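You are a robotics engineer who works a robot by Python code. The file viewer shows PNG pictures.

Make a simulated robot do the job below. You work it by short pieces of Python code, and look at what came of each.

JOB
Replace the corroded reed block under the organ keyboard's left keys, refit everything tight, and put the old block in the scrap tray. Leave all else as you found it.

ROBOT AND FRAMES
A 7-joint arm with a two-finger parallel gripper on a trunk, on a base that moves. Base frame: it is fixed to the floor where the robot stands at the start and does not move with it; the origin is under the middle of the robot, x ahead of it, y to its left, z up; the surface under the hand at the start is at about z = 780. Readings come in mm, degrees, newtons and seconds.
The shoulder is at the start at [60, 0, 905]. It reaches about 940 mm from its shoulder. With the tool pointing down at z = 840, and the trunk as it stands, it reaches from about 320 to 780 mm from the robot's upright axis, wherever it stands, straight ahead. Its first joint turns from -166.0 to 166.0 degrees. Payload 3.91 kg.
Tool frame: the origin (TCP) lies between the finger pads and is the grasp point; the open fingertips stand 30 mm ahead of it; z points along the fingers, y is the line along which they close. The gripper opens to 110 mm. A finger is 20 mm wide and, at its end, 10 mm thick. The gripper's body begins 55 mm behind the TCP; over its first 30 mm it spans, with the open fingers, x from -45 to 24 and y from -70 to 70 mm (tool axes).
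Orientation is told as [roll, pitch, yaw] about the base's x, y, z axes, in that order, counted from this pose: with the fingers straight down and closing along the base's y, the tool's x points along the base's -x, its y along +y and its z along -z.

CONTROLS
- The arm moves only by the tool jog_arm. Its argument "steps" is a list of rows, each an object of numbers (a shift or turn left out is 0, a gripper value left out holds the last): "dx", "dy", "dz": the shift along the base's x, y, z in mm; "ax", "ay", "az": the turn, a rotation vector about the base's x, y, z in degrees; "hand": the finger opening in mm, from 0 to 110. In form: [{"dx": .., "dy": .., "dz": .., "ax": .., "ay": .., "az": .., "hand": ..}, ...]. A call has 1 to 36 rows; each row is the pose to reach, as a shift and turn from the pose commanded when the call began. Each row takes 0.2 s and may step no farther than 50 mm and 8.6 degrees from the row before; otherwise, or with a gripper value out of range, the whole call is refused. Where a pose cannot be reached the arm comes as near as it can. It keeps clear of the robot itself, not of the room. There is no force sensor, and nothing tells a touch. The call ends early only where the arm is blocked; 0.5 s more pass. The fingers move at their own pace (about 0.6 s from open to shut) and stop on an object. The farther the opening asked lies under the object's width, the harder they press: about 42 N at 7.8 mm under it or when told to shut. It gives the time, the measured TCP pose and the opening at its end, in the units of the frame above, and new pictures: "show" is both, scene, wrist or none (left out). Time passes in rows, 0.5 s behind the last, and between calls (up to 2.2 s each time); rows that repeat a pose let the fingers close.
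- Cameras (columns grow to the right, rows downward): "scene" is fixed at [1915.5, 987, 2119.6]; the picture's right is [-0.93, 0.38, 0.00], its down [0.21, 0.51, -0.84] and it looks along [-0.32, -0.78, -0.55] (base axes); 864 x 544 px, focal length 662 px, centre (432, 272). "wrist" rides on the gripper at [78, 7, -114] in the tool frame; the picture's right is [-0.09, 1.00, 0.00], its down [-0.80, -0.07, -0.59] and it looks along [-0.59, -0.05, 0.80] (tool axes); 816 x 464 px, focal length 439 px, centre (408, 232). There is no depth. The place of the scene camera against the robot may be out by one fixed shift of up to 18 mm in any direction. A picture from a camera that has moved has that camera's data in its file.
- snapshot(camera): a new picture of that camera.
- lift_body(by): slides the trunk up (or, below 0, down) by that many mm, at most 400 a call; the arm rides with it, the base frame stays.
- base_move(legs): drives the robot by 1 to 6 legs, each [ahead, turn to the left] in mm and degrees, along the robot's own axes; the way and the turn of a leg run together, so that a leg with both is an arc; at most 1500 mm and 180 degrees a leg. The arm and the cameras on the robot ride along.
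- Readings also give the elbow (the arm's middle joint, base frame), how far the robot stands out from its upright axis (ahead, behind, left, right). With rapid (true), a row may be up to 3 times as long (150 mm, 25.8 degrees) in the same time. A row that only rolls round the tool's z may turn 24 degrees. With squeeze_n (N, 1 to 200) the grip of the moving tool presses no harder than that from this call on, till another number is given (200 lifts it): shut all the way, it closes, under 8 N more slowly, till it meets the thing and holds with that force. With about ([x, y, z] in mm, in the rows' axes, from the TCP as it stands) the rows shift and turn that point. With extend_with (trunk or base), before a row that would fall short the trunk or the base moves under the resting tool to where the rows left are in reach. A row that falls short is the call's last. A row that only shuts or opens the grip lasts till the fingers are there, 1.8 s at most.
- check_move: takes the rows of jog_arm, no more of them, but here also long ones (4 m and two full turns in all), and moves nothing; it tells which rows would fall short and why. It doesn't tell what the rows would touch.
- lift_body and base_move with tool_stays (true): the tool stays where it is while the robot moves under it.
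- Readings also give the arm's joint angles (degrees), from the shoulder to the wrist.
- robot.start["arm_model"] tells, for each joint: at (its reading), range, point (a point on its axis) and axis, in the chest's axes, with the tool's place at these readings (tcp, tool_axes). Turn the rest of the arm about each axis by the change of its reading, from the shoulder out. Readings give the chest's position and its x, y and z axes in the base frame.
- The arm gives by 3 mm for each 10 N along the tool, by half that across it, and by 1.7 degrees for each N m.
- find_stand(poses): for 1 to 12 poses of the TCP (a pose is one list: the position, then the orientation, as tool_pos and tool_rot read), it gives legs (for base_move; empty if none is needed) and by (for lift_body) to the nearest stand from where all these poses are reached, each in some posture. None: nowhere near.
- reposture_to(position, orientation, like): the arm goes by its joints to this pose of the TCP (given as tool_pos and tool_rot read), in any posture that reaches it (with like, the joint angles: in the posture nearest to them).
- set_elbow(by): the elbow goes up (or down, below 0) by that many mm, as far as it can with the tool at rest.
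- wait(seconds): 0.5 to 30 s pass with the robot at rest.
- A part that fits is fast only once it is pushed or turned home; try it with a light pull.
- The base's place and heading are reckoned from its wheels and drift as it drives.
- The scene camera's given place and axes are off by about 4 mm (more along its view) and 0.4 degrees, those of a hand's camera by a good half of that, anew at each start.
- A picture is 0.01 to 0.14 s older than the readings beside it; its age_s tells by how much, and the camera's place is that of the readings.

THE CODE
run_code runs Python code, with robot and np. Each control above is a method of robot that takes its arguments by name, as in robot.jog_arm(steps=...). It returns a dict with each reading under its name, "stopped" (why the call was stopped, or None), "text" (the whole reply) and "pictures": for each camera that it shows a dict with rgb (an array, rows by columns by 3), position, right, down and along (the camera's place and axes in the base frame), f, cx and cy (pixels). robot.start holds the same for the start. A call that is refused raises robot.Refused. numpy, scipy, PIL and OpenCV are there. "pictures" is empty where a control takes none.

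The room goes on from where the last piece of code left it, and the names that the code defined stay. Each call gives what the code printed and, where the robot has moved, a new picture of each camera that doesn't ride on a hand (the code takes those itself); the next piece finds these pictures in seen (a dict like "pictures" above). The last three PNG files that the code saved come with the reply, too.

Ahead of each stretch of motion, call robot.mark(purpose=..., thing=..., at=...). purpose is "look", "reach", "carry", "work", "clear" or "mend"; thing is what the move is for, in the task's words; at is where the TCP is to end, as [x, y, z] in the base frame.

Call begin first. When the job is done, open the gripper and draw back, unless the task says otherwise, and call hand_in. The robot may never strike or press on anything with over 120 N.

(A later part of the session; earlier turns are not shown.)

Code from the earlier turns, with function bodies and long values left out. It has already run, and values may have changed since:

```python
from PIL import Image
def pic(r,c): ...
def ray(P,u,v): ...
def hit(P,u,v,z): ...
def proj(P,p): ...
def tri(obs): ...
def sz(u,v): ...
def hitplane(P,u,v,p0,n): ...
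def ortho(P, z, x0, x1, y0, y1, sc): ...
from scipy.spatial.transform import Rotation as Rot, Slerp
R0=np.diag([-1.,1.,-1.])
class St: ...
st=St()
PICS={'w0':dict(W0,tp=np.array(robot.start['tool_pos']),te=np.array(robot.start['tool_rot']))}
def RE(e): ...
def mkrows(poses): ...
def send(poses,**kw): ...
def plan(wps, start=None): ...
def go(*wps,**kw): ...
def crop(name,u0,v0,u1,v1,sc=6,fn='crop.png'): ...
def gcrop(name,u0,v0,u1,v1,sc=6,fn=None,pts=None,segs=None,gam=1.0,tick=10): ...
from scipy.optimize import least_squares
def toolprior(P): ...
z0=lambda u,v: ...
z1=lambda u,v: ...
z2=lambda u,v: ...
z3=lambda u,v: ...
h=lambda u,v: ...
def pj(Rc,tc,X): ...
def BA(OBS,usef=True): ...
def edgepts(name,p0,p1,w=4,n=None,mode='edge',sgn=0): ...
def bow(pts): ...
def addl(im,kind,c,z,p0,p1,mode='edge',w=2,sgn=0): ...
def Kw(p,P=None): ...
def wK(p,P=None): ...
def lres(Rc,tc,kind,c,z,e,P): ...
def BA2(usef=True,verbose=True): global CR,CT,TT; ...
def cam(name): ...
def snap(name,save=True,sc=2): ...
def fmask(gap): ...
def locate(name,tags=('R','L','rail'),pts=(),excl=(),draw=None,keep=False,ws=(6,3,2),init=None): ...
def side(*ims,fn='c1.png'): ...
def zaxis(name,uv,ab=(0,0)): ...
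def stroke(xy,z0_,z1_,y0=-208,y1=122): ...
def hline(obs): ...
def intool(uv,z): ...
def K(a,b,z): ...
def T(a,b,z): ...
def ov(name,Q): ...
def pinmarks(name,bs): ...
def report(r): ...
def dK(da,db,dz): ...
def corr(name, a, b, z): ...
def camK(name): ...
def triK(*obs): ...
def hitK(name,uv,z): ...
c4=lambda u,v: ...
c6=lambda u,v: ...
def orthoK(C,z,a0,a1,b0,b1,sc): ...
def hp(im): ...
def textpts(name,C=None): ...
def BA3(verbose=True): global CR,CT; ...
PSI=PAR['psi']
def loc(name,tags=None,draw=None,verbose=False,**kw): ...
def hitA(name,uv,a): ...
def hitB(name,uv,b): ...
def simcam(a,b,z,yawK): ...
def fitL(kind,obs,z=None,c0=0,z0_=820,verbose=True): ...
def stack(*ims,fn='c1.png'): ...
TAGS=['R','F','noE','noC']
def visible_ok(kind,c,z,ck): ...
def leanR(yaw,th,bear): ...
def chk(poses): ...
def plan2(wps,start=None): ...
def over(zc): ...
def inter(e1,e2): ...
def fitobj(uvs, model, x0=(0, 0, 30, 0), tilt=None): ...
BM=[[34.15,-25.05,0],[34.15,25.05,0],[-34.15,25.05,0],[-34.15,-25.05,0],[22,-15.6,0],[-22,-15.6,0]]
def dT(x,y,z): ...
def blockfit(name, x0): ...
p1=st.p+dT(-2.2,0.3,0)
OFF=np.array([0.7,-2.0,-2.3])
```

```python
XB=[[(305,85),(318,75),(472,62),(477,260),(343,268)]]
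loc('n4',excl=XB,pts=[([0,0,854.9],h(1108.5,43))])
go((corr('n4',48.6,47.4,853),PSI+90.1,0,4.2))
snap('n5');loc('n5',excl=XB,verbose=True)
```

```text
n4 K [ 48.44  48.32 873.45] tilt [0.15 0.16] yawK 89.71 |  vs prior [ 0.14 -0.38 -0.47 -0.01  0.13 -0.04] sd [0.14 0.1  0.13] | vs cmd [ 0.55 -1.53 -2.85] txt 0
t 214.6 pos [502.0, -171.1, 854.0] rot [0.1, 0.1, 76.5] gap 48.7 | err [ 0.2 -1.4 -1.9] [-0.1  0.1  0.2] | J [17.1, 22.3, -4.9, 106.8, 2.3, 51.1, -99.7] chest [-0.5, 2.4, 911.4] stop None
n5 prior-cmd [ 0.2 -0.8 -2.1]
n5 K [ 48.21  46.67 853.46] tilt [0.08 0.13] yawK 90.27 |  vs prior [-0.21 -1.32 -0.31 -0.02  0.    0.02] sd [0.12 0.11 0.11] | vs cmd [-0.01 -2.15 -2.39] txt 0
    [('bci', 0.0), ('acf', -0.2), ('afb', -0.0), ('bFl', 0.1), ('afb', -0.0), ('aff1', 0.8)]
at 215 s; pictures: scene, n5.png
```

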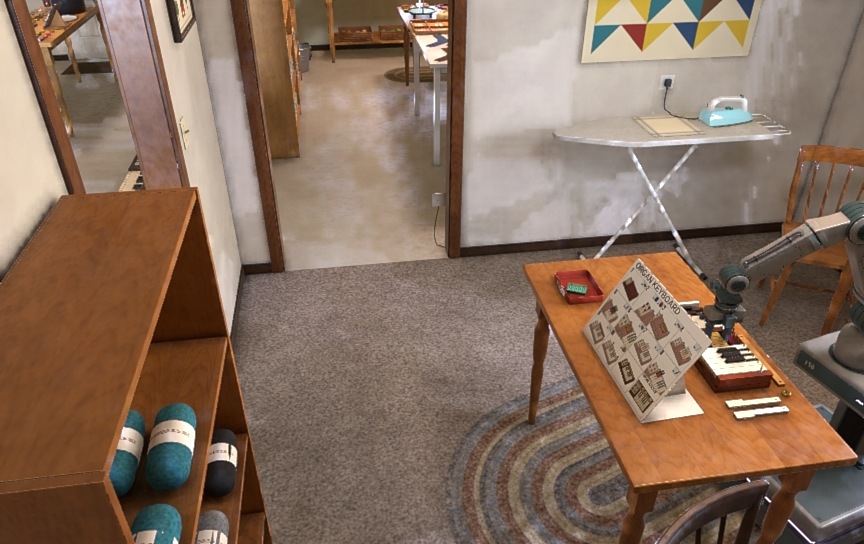

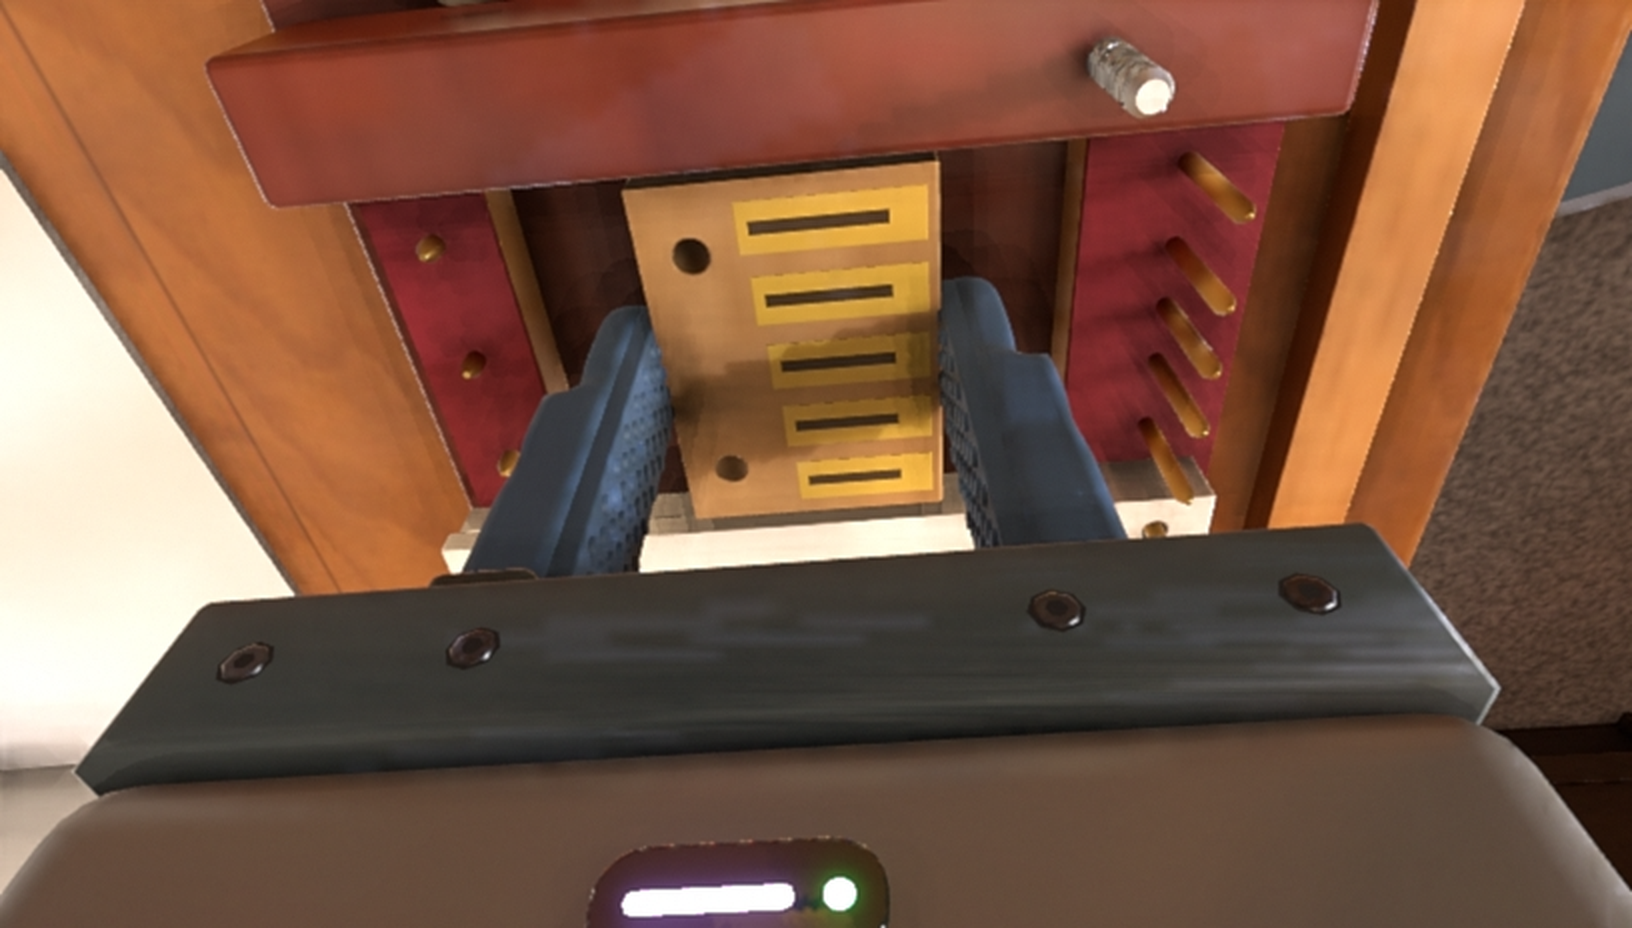

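```python
go((corr('n5',48.6,47.8,851),None,0,3),(corr('n5',48.6,47.8,839.3),None,0,2.4))
snap('n6',save=False);loc('n6',excl=XB,verbose=True)
stack(*[gcrop(k,160,40,680,290,3,gam=.7) for k in('o3','n6')],fn='c2.png')
```

```text
t 215.9 pos [502.6, -169.6, 839.3] rot [0.1, 0.1, 76.6] gap 48.7 | err [ 0.1 -0.9 -2.4] [-0.1  0.1  0.3] | J [17.3, 23.5, -4.7, 107.4, 2.4, 49.3, -99.8] chest [-0.6, 2.5, 911.5] stop None
n6 prior-cmd [-0.  -1.3 -2.5]
n6 K [ 48.53  47.17 840.02] tilt [-0.01  0.2 ] yawK 90.4 |  vs prior [-0.18 -1.47  0.85 -0.11 -0.04  0.05] sd [0.13 0.1  0.14] | vs cmd [-0.22 -2.75 -1.68] txt 0
    [('bci', 0.0), ('acf', -0.4), ('afb', -0.2), ('afb', 0.0), ('aff1', 0.3)]
at 216 s; pictures: scene, c2.png
```

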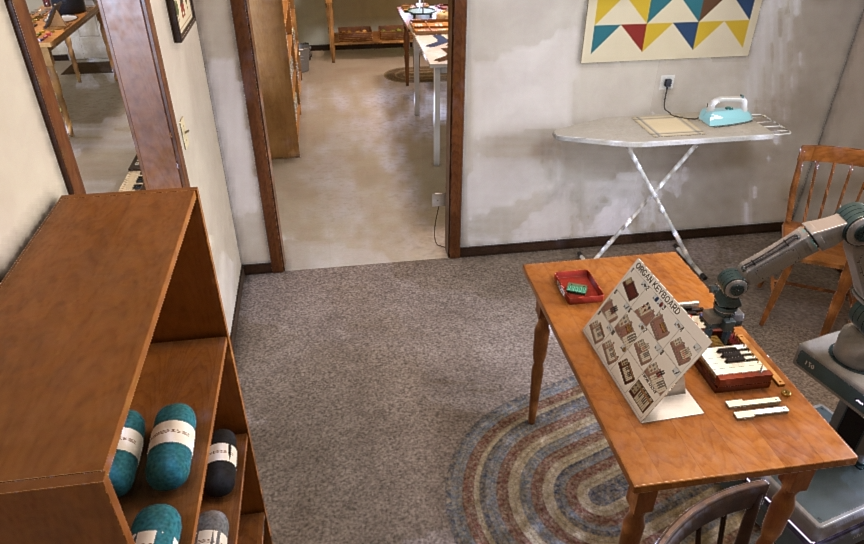

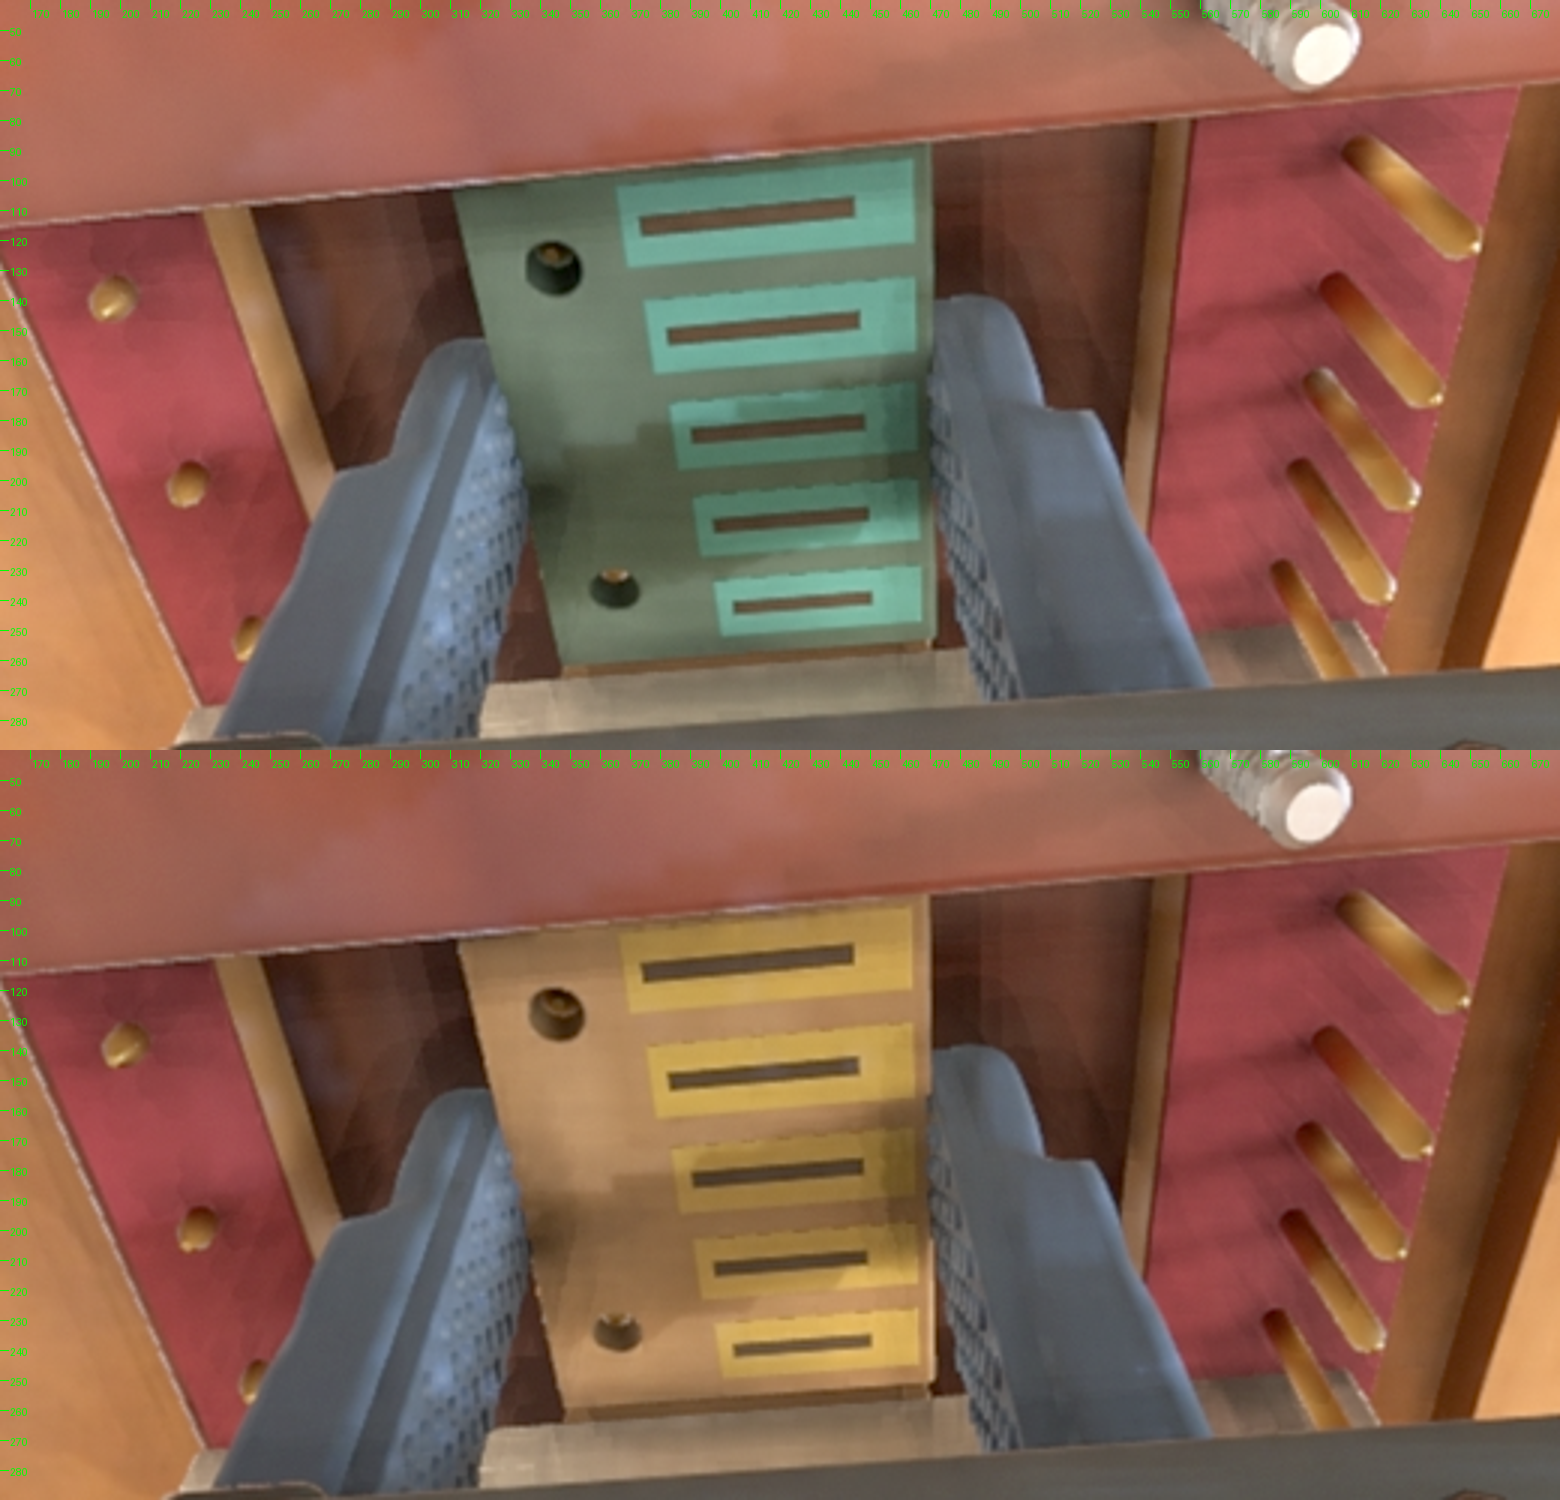

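```python
print(st.p, st.e, st.hand, OFF, TAGS)
print({k:v for k,v in st.last.items() if k not in('pictures','text')})
snap('n7')
```

```text
[ 502.47973473 -168.67461468  841.69367247] [ 0.          0.         76.30751454] 0 [ 0.7 -2.  -2.3] ['R', 'F', 'noE', 'noC']
{'stopped': None, 'time_s': 215.9, 'tool_pos': [502.6, -169.6, 839.3], 'tool_rot': [0.1, 0.1, 76.6], 'finger_gap': 48.7, 'joint angles': [17.3, 23.5, -4.7, 107.4, 2.4, 49.3, -99.8], 'elbow': [236.5, -58.4, 1241.2], "joints allow a turn about the tool's z of": [320.0, -130.0], 'trunk travel left (down, up)': [-353.0, 257.0], 'robot x, y, heading': [1.0, 3.7, 0.3], 'stands out': [563.0, 250.0, 258.0, 271.0], 'chest position': [-0.6, 2.5, 911.5], 'chest axes': [[1.0, 0.0, 0.0004], [0.0, 1.0, -0.0005], [-0.0004, 0.0005, 1.0]]}
n7 prior-cmd [-0.  -1.3 -2.5]
at 216 s; pictures: n7.png
```

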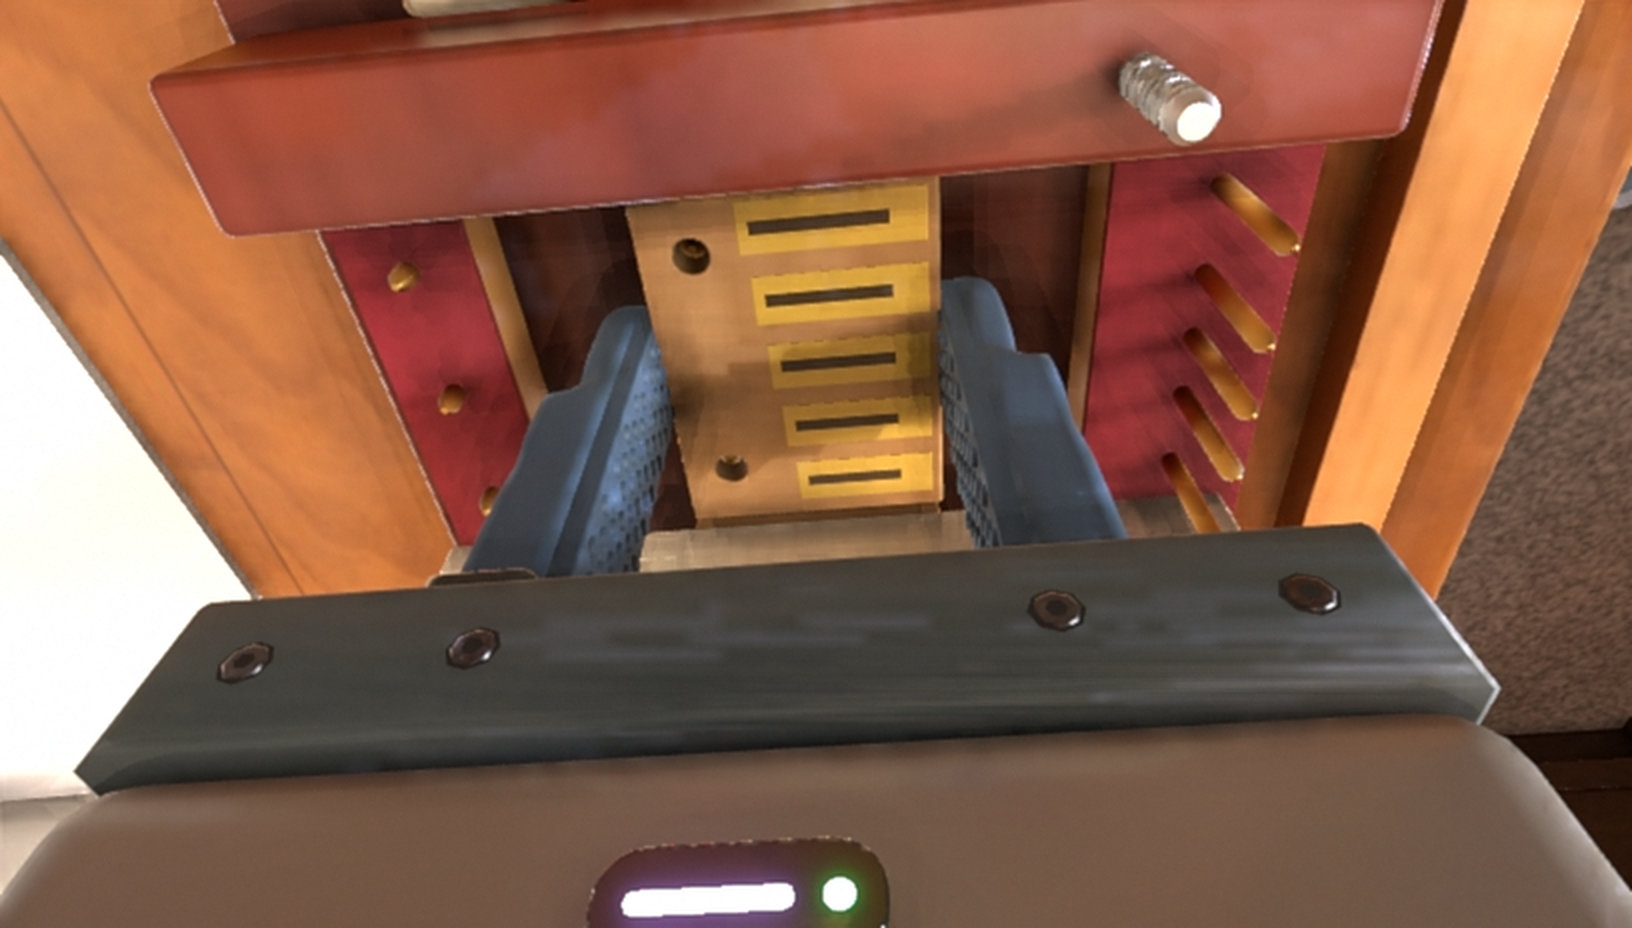

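```python
robot.mark(purpose='work',thing='new reed block',at=Kw([48.5,47.7,838]).tolist())
go((st.p+dK(0,0.4,-4.5),None,None,2.5))
snap('n8');loc('n8',excl=XB if 'XB' in globals() else None)
print(list(PICS.keys()))
```

```text
t 216.6 pos [502.7, -169.7, 839.2] rot [0.0, 0.0, 76.5] gap 48.7 | err [ 0.1 -1.4  2. ] [0.  0.  0.2] | J [17.3, 23.6, -4.7, 107.4, 2.5, 49.2, -99.8] chest [-0.6, -0.3, 910.4] stop None
n8 prior-cmd [ 0.1 -2.3  2.3]
n8 K [ 48.89  47.07 840.02] tilt [-0.08  0.08] yawK 90.32 |  vs prior [-0.07 -1.06  0.52 -0.09 -0.05  0.08] sd [0.13 0.09 0.15] | vs cmd [ 0.01 -3.31  2.82] txt 0
['w0', 'w1', 'w2', 'w3', 'w4', 'w5', 'w6', 'w7', 'w8', 'w9', 'n4', 'n5', 'a1', 'a2', 'a3', 'b1', 'b2', 'r1', 'r2', 'r3', 'r4', 'r5', 'a4', 'a5', 'a5b', 'a6', 'a7', 'a8', 'a9', 'a10', 'a11', 'a12', 'k1', 'k1b', 'k2', 'k3', 'k4', 'k5', 'k6', 'k7', 'k8', 'k9', 'k10', 'k11', 'k12', 'k13', 'k14', 'k15', 'k16', 'k17', 'k18', 'k19', 'k20', 'k21', 'k22', 'k23', 'k24', 'k25', 'k26', 'e1', 'e2', 'e3', 'e4', 'e5', 'e6', 'e7', 'e8', 'e9', 'e10', 'e11', 'e12', 'e13', 'e14', 'e15', 'e16', 'e17', 'e18', 'o1', 'o2', 'o3', 'o4', 'o5', 't1', 't2', 't3', 't4', 't5', 'n1', 'n2', 'n3', 'n6', 'n7', 'n8']
at 217 s; pictures: scene, n8.png
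```

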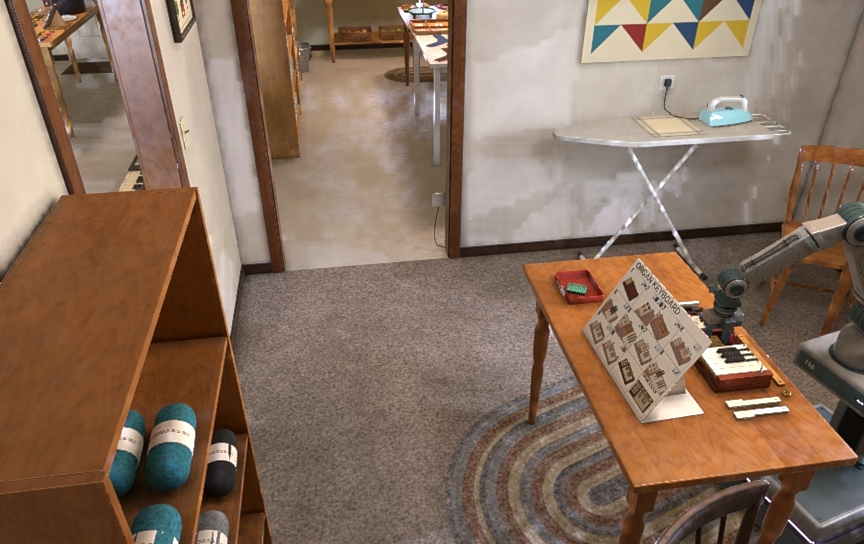

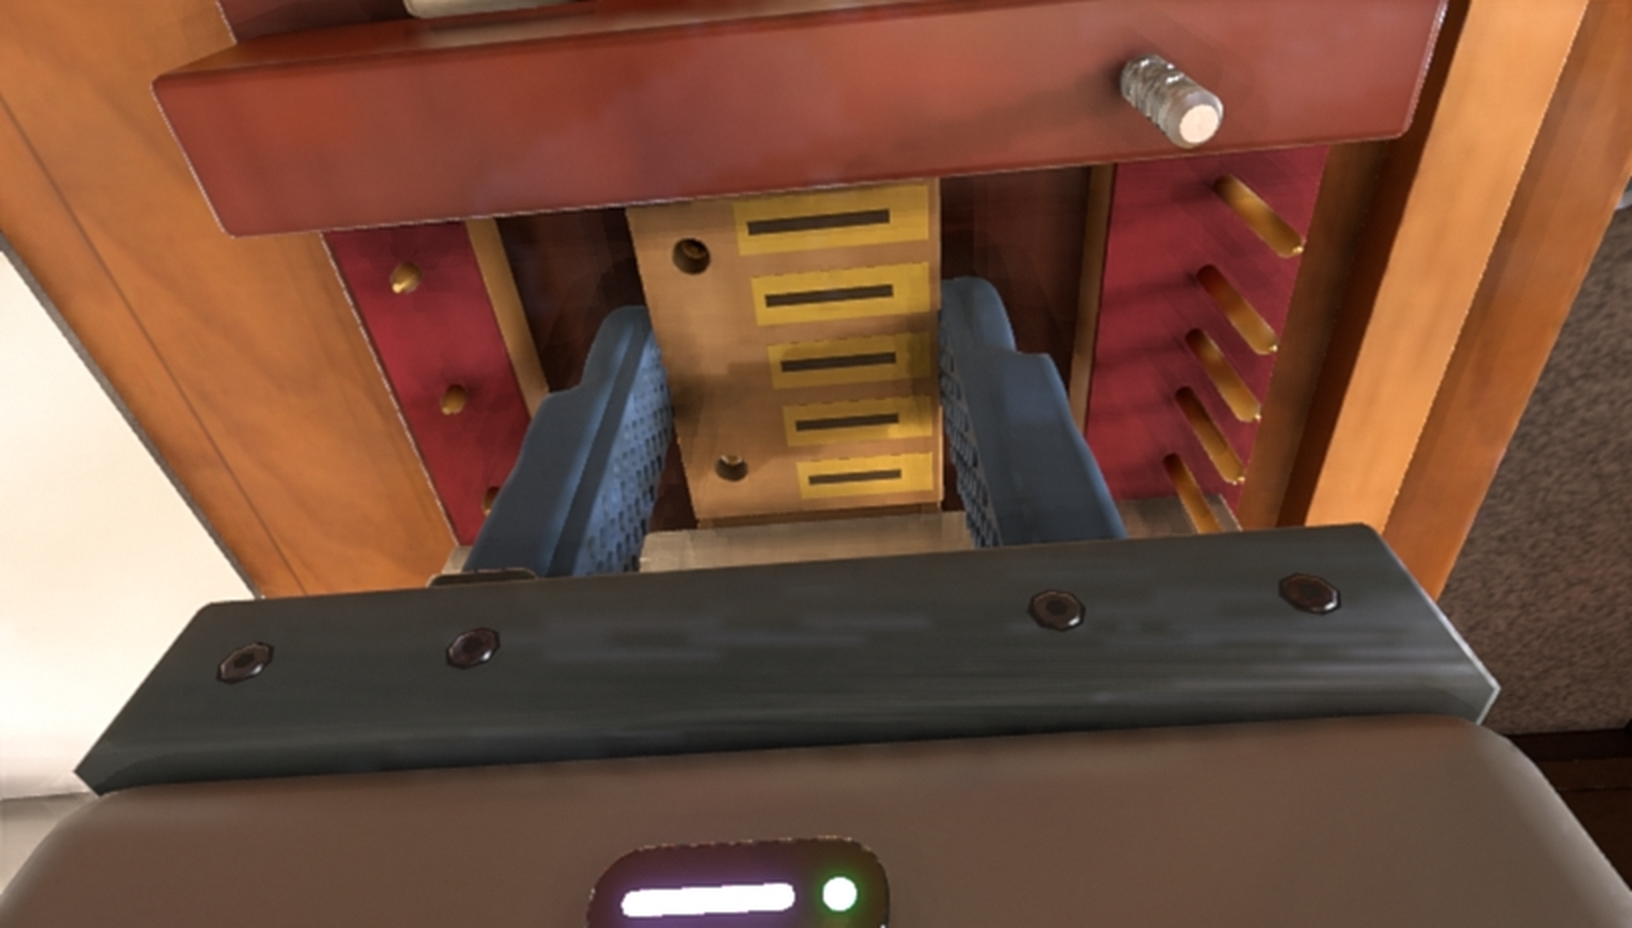

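```python
for n in ['o1','o2','o3','o4']:
    print(n, wK(TT[n][0]).round(2) if n in TT else None, PICS[n]['gap'])
stack(gcrop('o2',270,60,540,290,4,gam=0.8),gcrop('n8',270,60,540,290,4,gam=0.8),fn='c1.png')
stack(gcrop('o3',270,60,540,290,4,gam=0.8),gcrop('n8',270,60,540,290,4,gam=0.8),fn='c2.png')
```

```text
o1 [ 50.15  45.56 875.55] 64.1
o2 [ 48.61  47.8  837.86] 64.1
o3 [ 48.51  48.24 838.08] 48.6
o4 [ 48.57  47.9  841.67] 48.6
at 217 s; pictures: c1.png, c2.png
```

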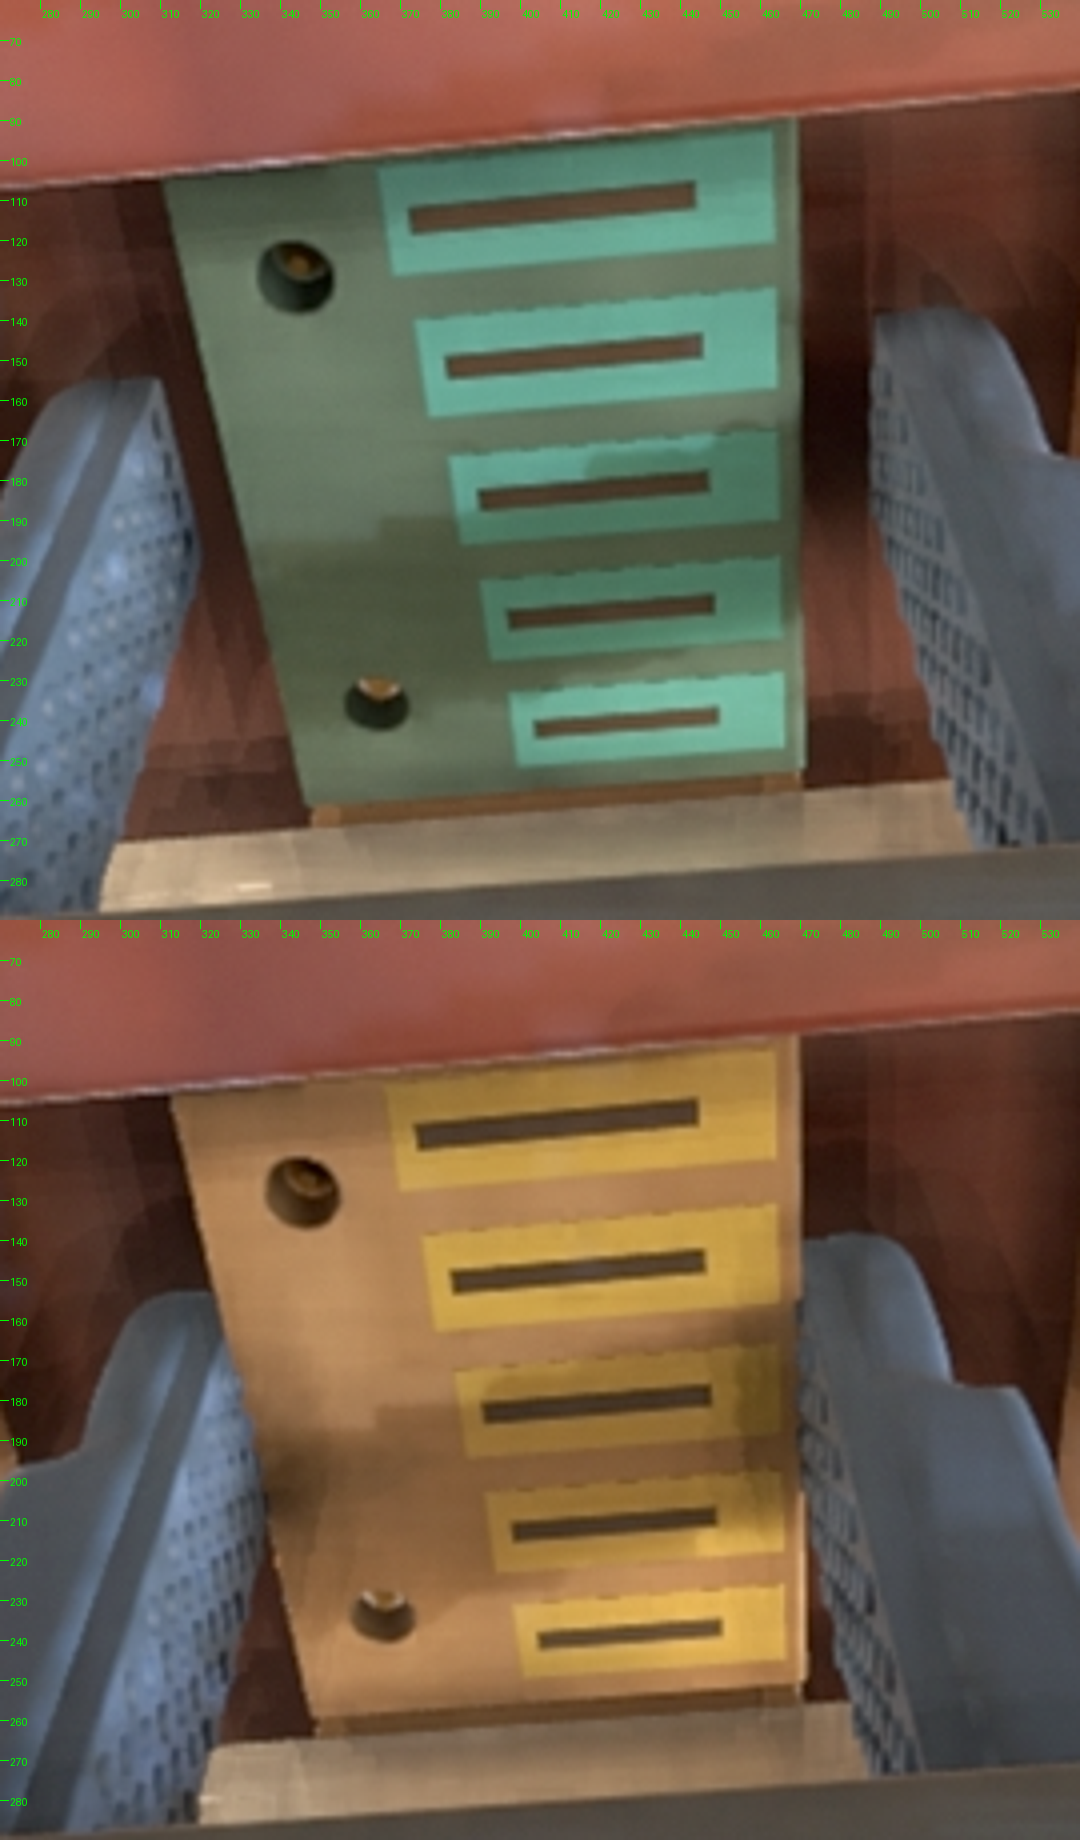

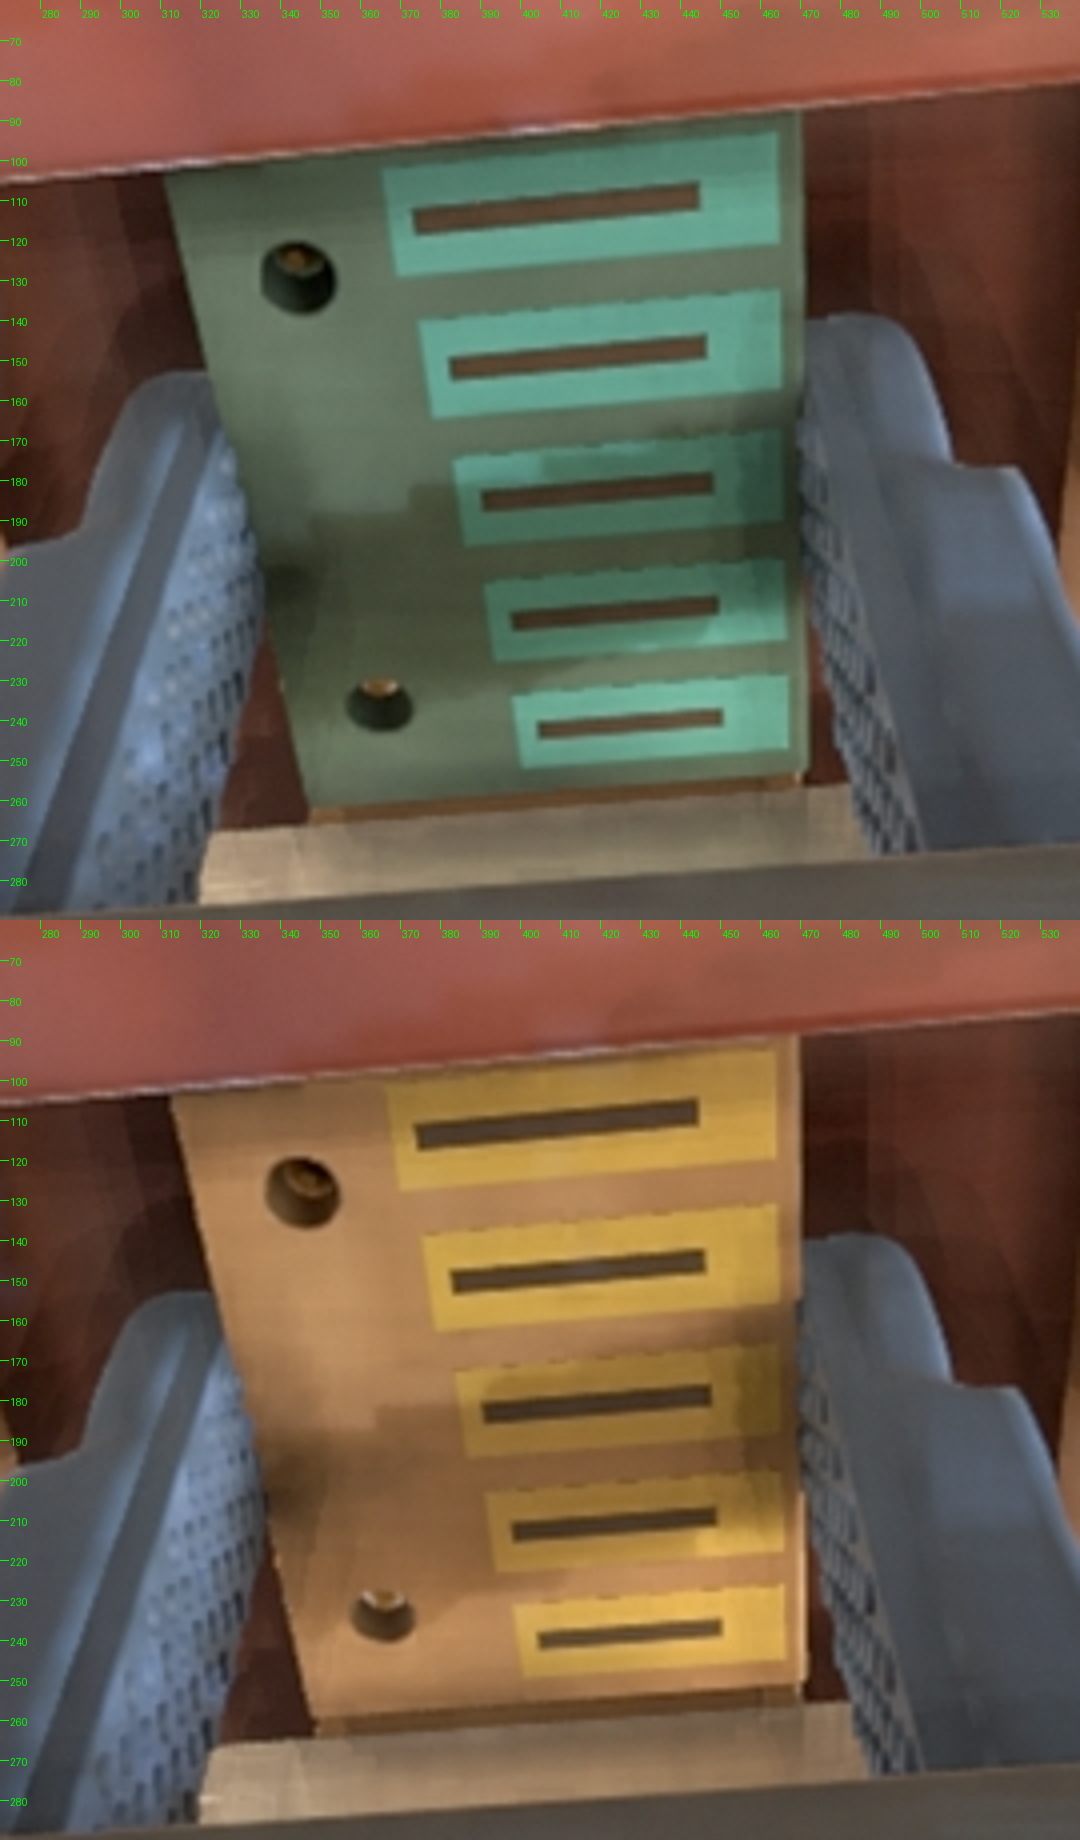

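```python
for n in ['o2','o3','n8']:
    x=blockfit(n,[0,0,21.5,0])
    p,R=TT[n]
    w=p+R@x[:3]
    print(n,x,wK(w).round(2))
for n in ['e3','e4','e6','e7','e8','e9','e13','e15','e16','e17','e18']:
    P=PICS[n]; print(n,'cmdK',wK(P['cp']).round(1),'ce',P['ce'].round(2),'readK',wK(P['tp']).round(1),'vis',wK(TT[n][0]).round(1) if n in TT else None,P['gap'])
Image.fromarray(np.vstack([PICS['e8']['rgb'],PICS['e9']['rgb']])).resize((1224,1392)).save('c1.png')
Image.fromarray(np.vstack([PICS['e4']['rgb'],PICS['e6']['rgb']])).resize((1224,1392)).save('c2.png')
Image.fromarray(np.vstack([PICS['e17']['rgb'],PICS['e18']['rgb']])).resize((1224,1392)).save('c3.png')
```

```text
o2 [ 3.13 -0.28 20.88 -0.12] [ 48.81  44.63 816.98]
o3 [ 3.12  0.03 20.61 -0.13] [ 48.46  45.11 817.47]
n8 [-0.39  0.05 22.55 -0.12] [ 48.87  47.43 817.47]
e3 cmdK [ 99.3  56.7 858.3] ce [ 0.    0.   76.21] readK [100.7  55.7 855.4] vis [101.   55.5 855.7] 54.9
e4 cmdK [ 99.5  57.2 858.3] ce [ 0.    0.   76.21] readK [100.4  56.  855.2] vis [100.5  55.9 855.7] 49.8
e6 cmdK [ 99.5  57.2 908.3] ce [ 0.    0.   76.21] readK [100.6  56.4 905.6] vis [100.8  55.2 906.3] 49.8
e7 cmdK [100.2 263.3 823.3] ce [ 0.    0.   76.21] readK [101.2 261.4 822. ] vis None 49.8
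e8 cmdK [100.2 263.3 818. ] ce [ 0.    0.   76.21] readK [100.9 263.3 814.8] vis None 49.8
e9 cmdK [100.2 251.3 887.3] ce [ 0.    0.   76.21] readK [101.  252.  884.3] vis None 61.8
e13 cmdK [ 99.6  39.7 857.2] ce [ 0.    0.   76.21] readK [101.5  39.9 855.7] vis [101.   38.7 856.1] 49.8
e15 cmdK [ 99.6  40.2 907.2] ce [ 0.    0.   76.21] readK [102.2  39.4 905.3] vis [101.2  39.  905. ] 49.8
e16 cmdK [100.3 340.9 824.3] ce [ 0.    0.   76.21] readK [101.9 336.2 818. ] vis None 49.8
e17 cmdK [100.3 340.9 822.3] ce [ 0.    0.   76.21] readK [102.1 339.3 822.2] vis None 49.8
e18 cmdK [ 97.3 330.9 887.3] ce [ 0.    0.   76.21] readK [ 98.1 330.5 885. ] vis None 61.8
at 217 s; pictures: c1.png, c2.png, c3.png
```

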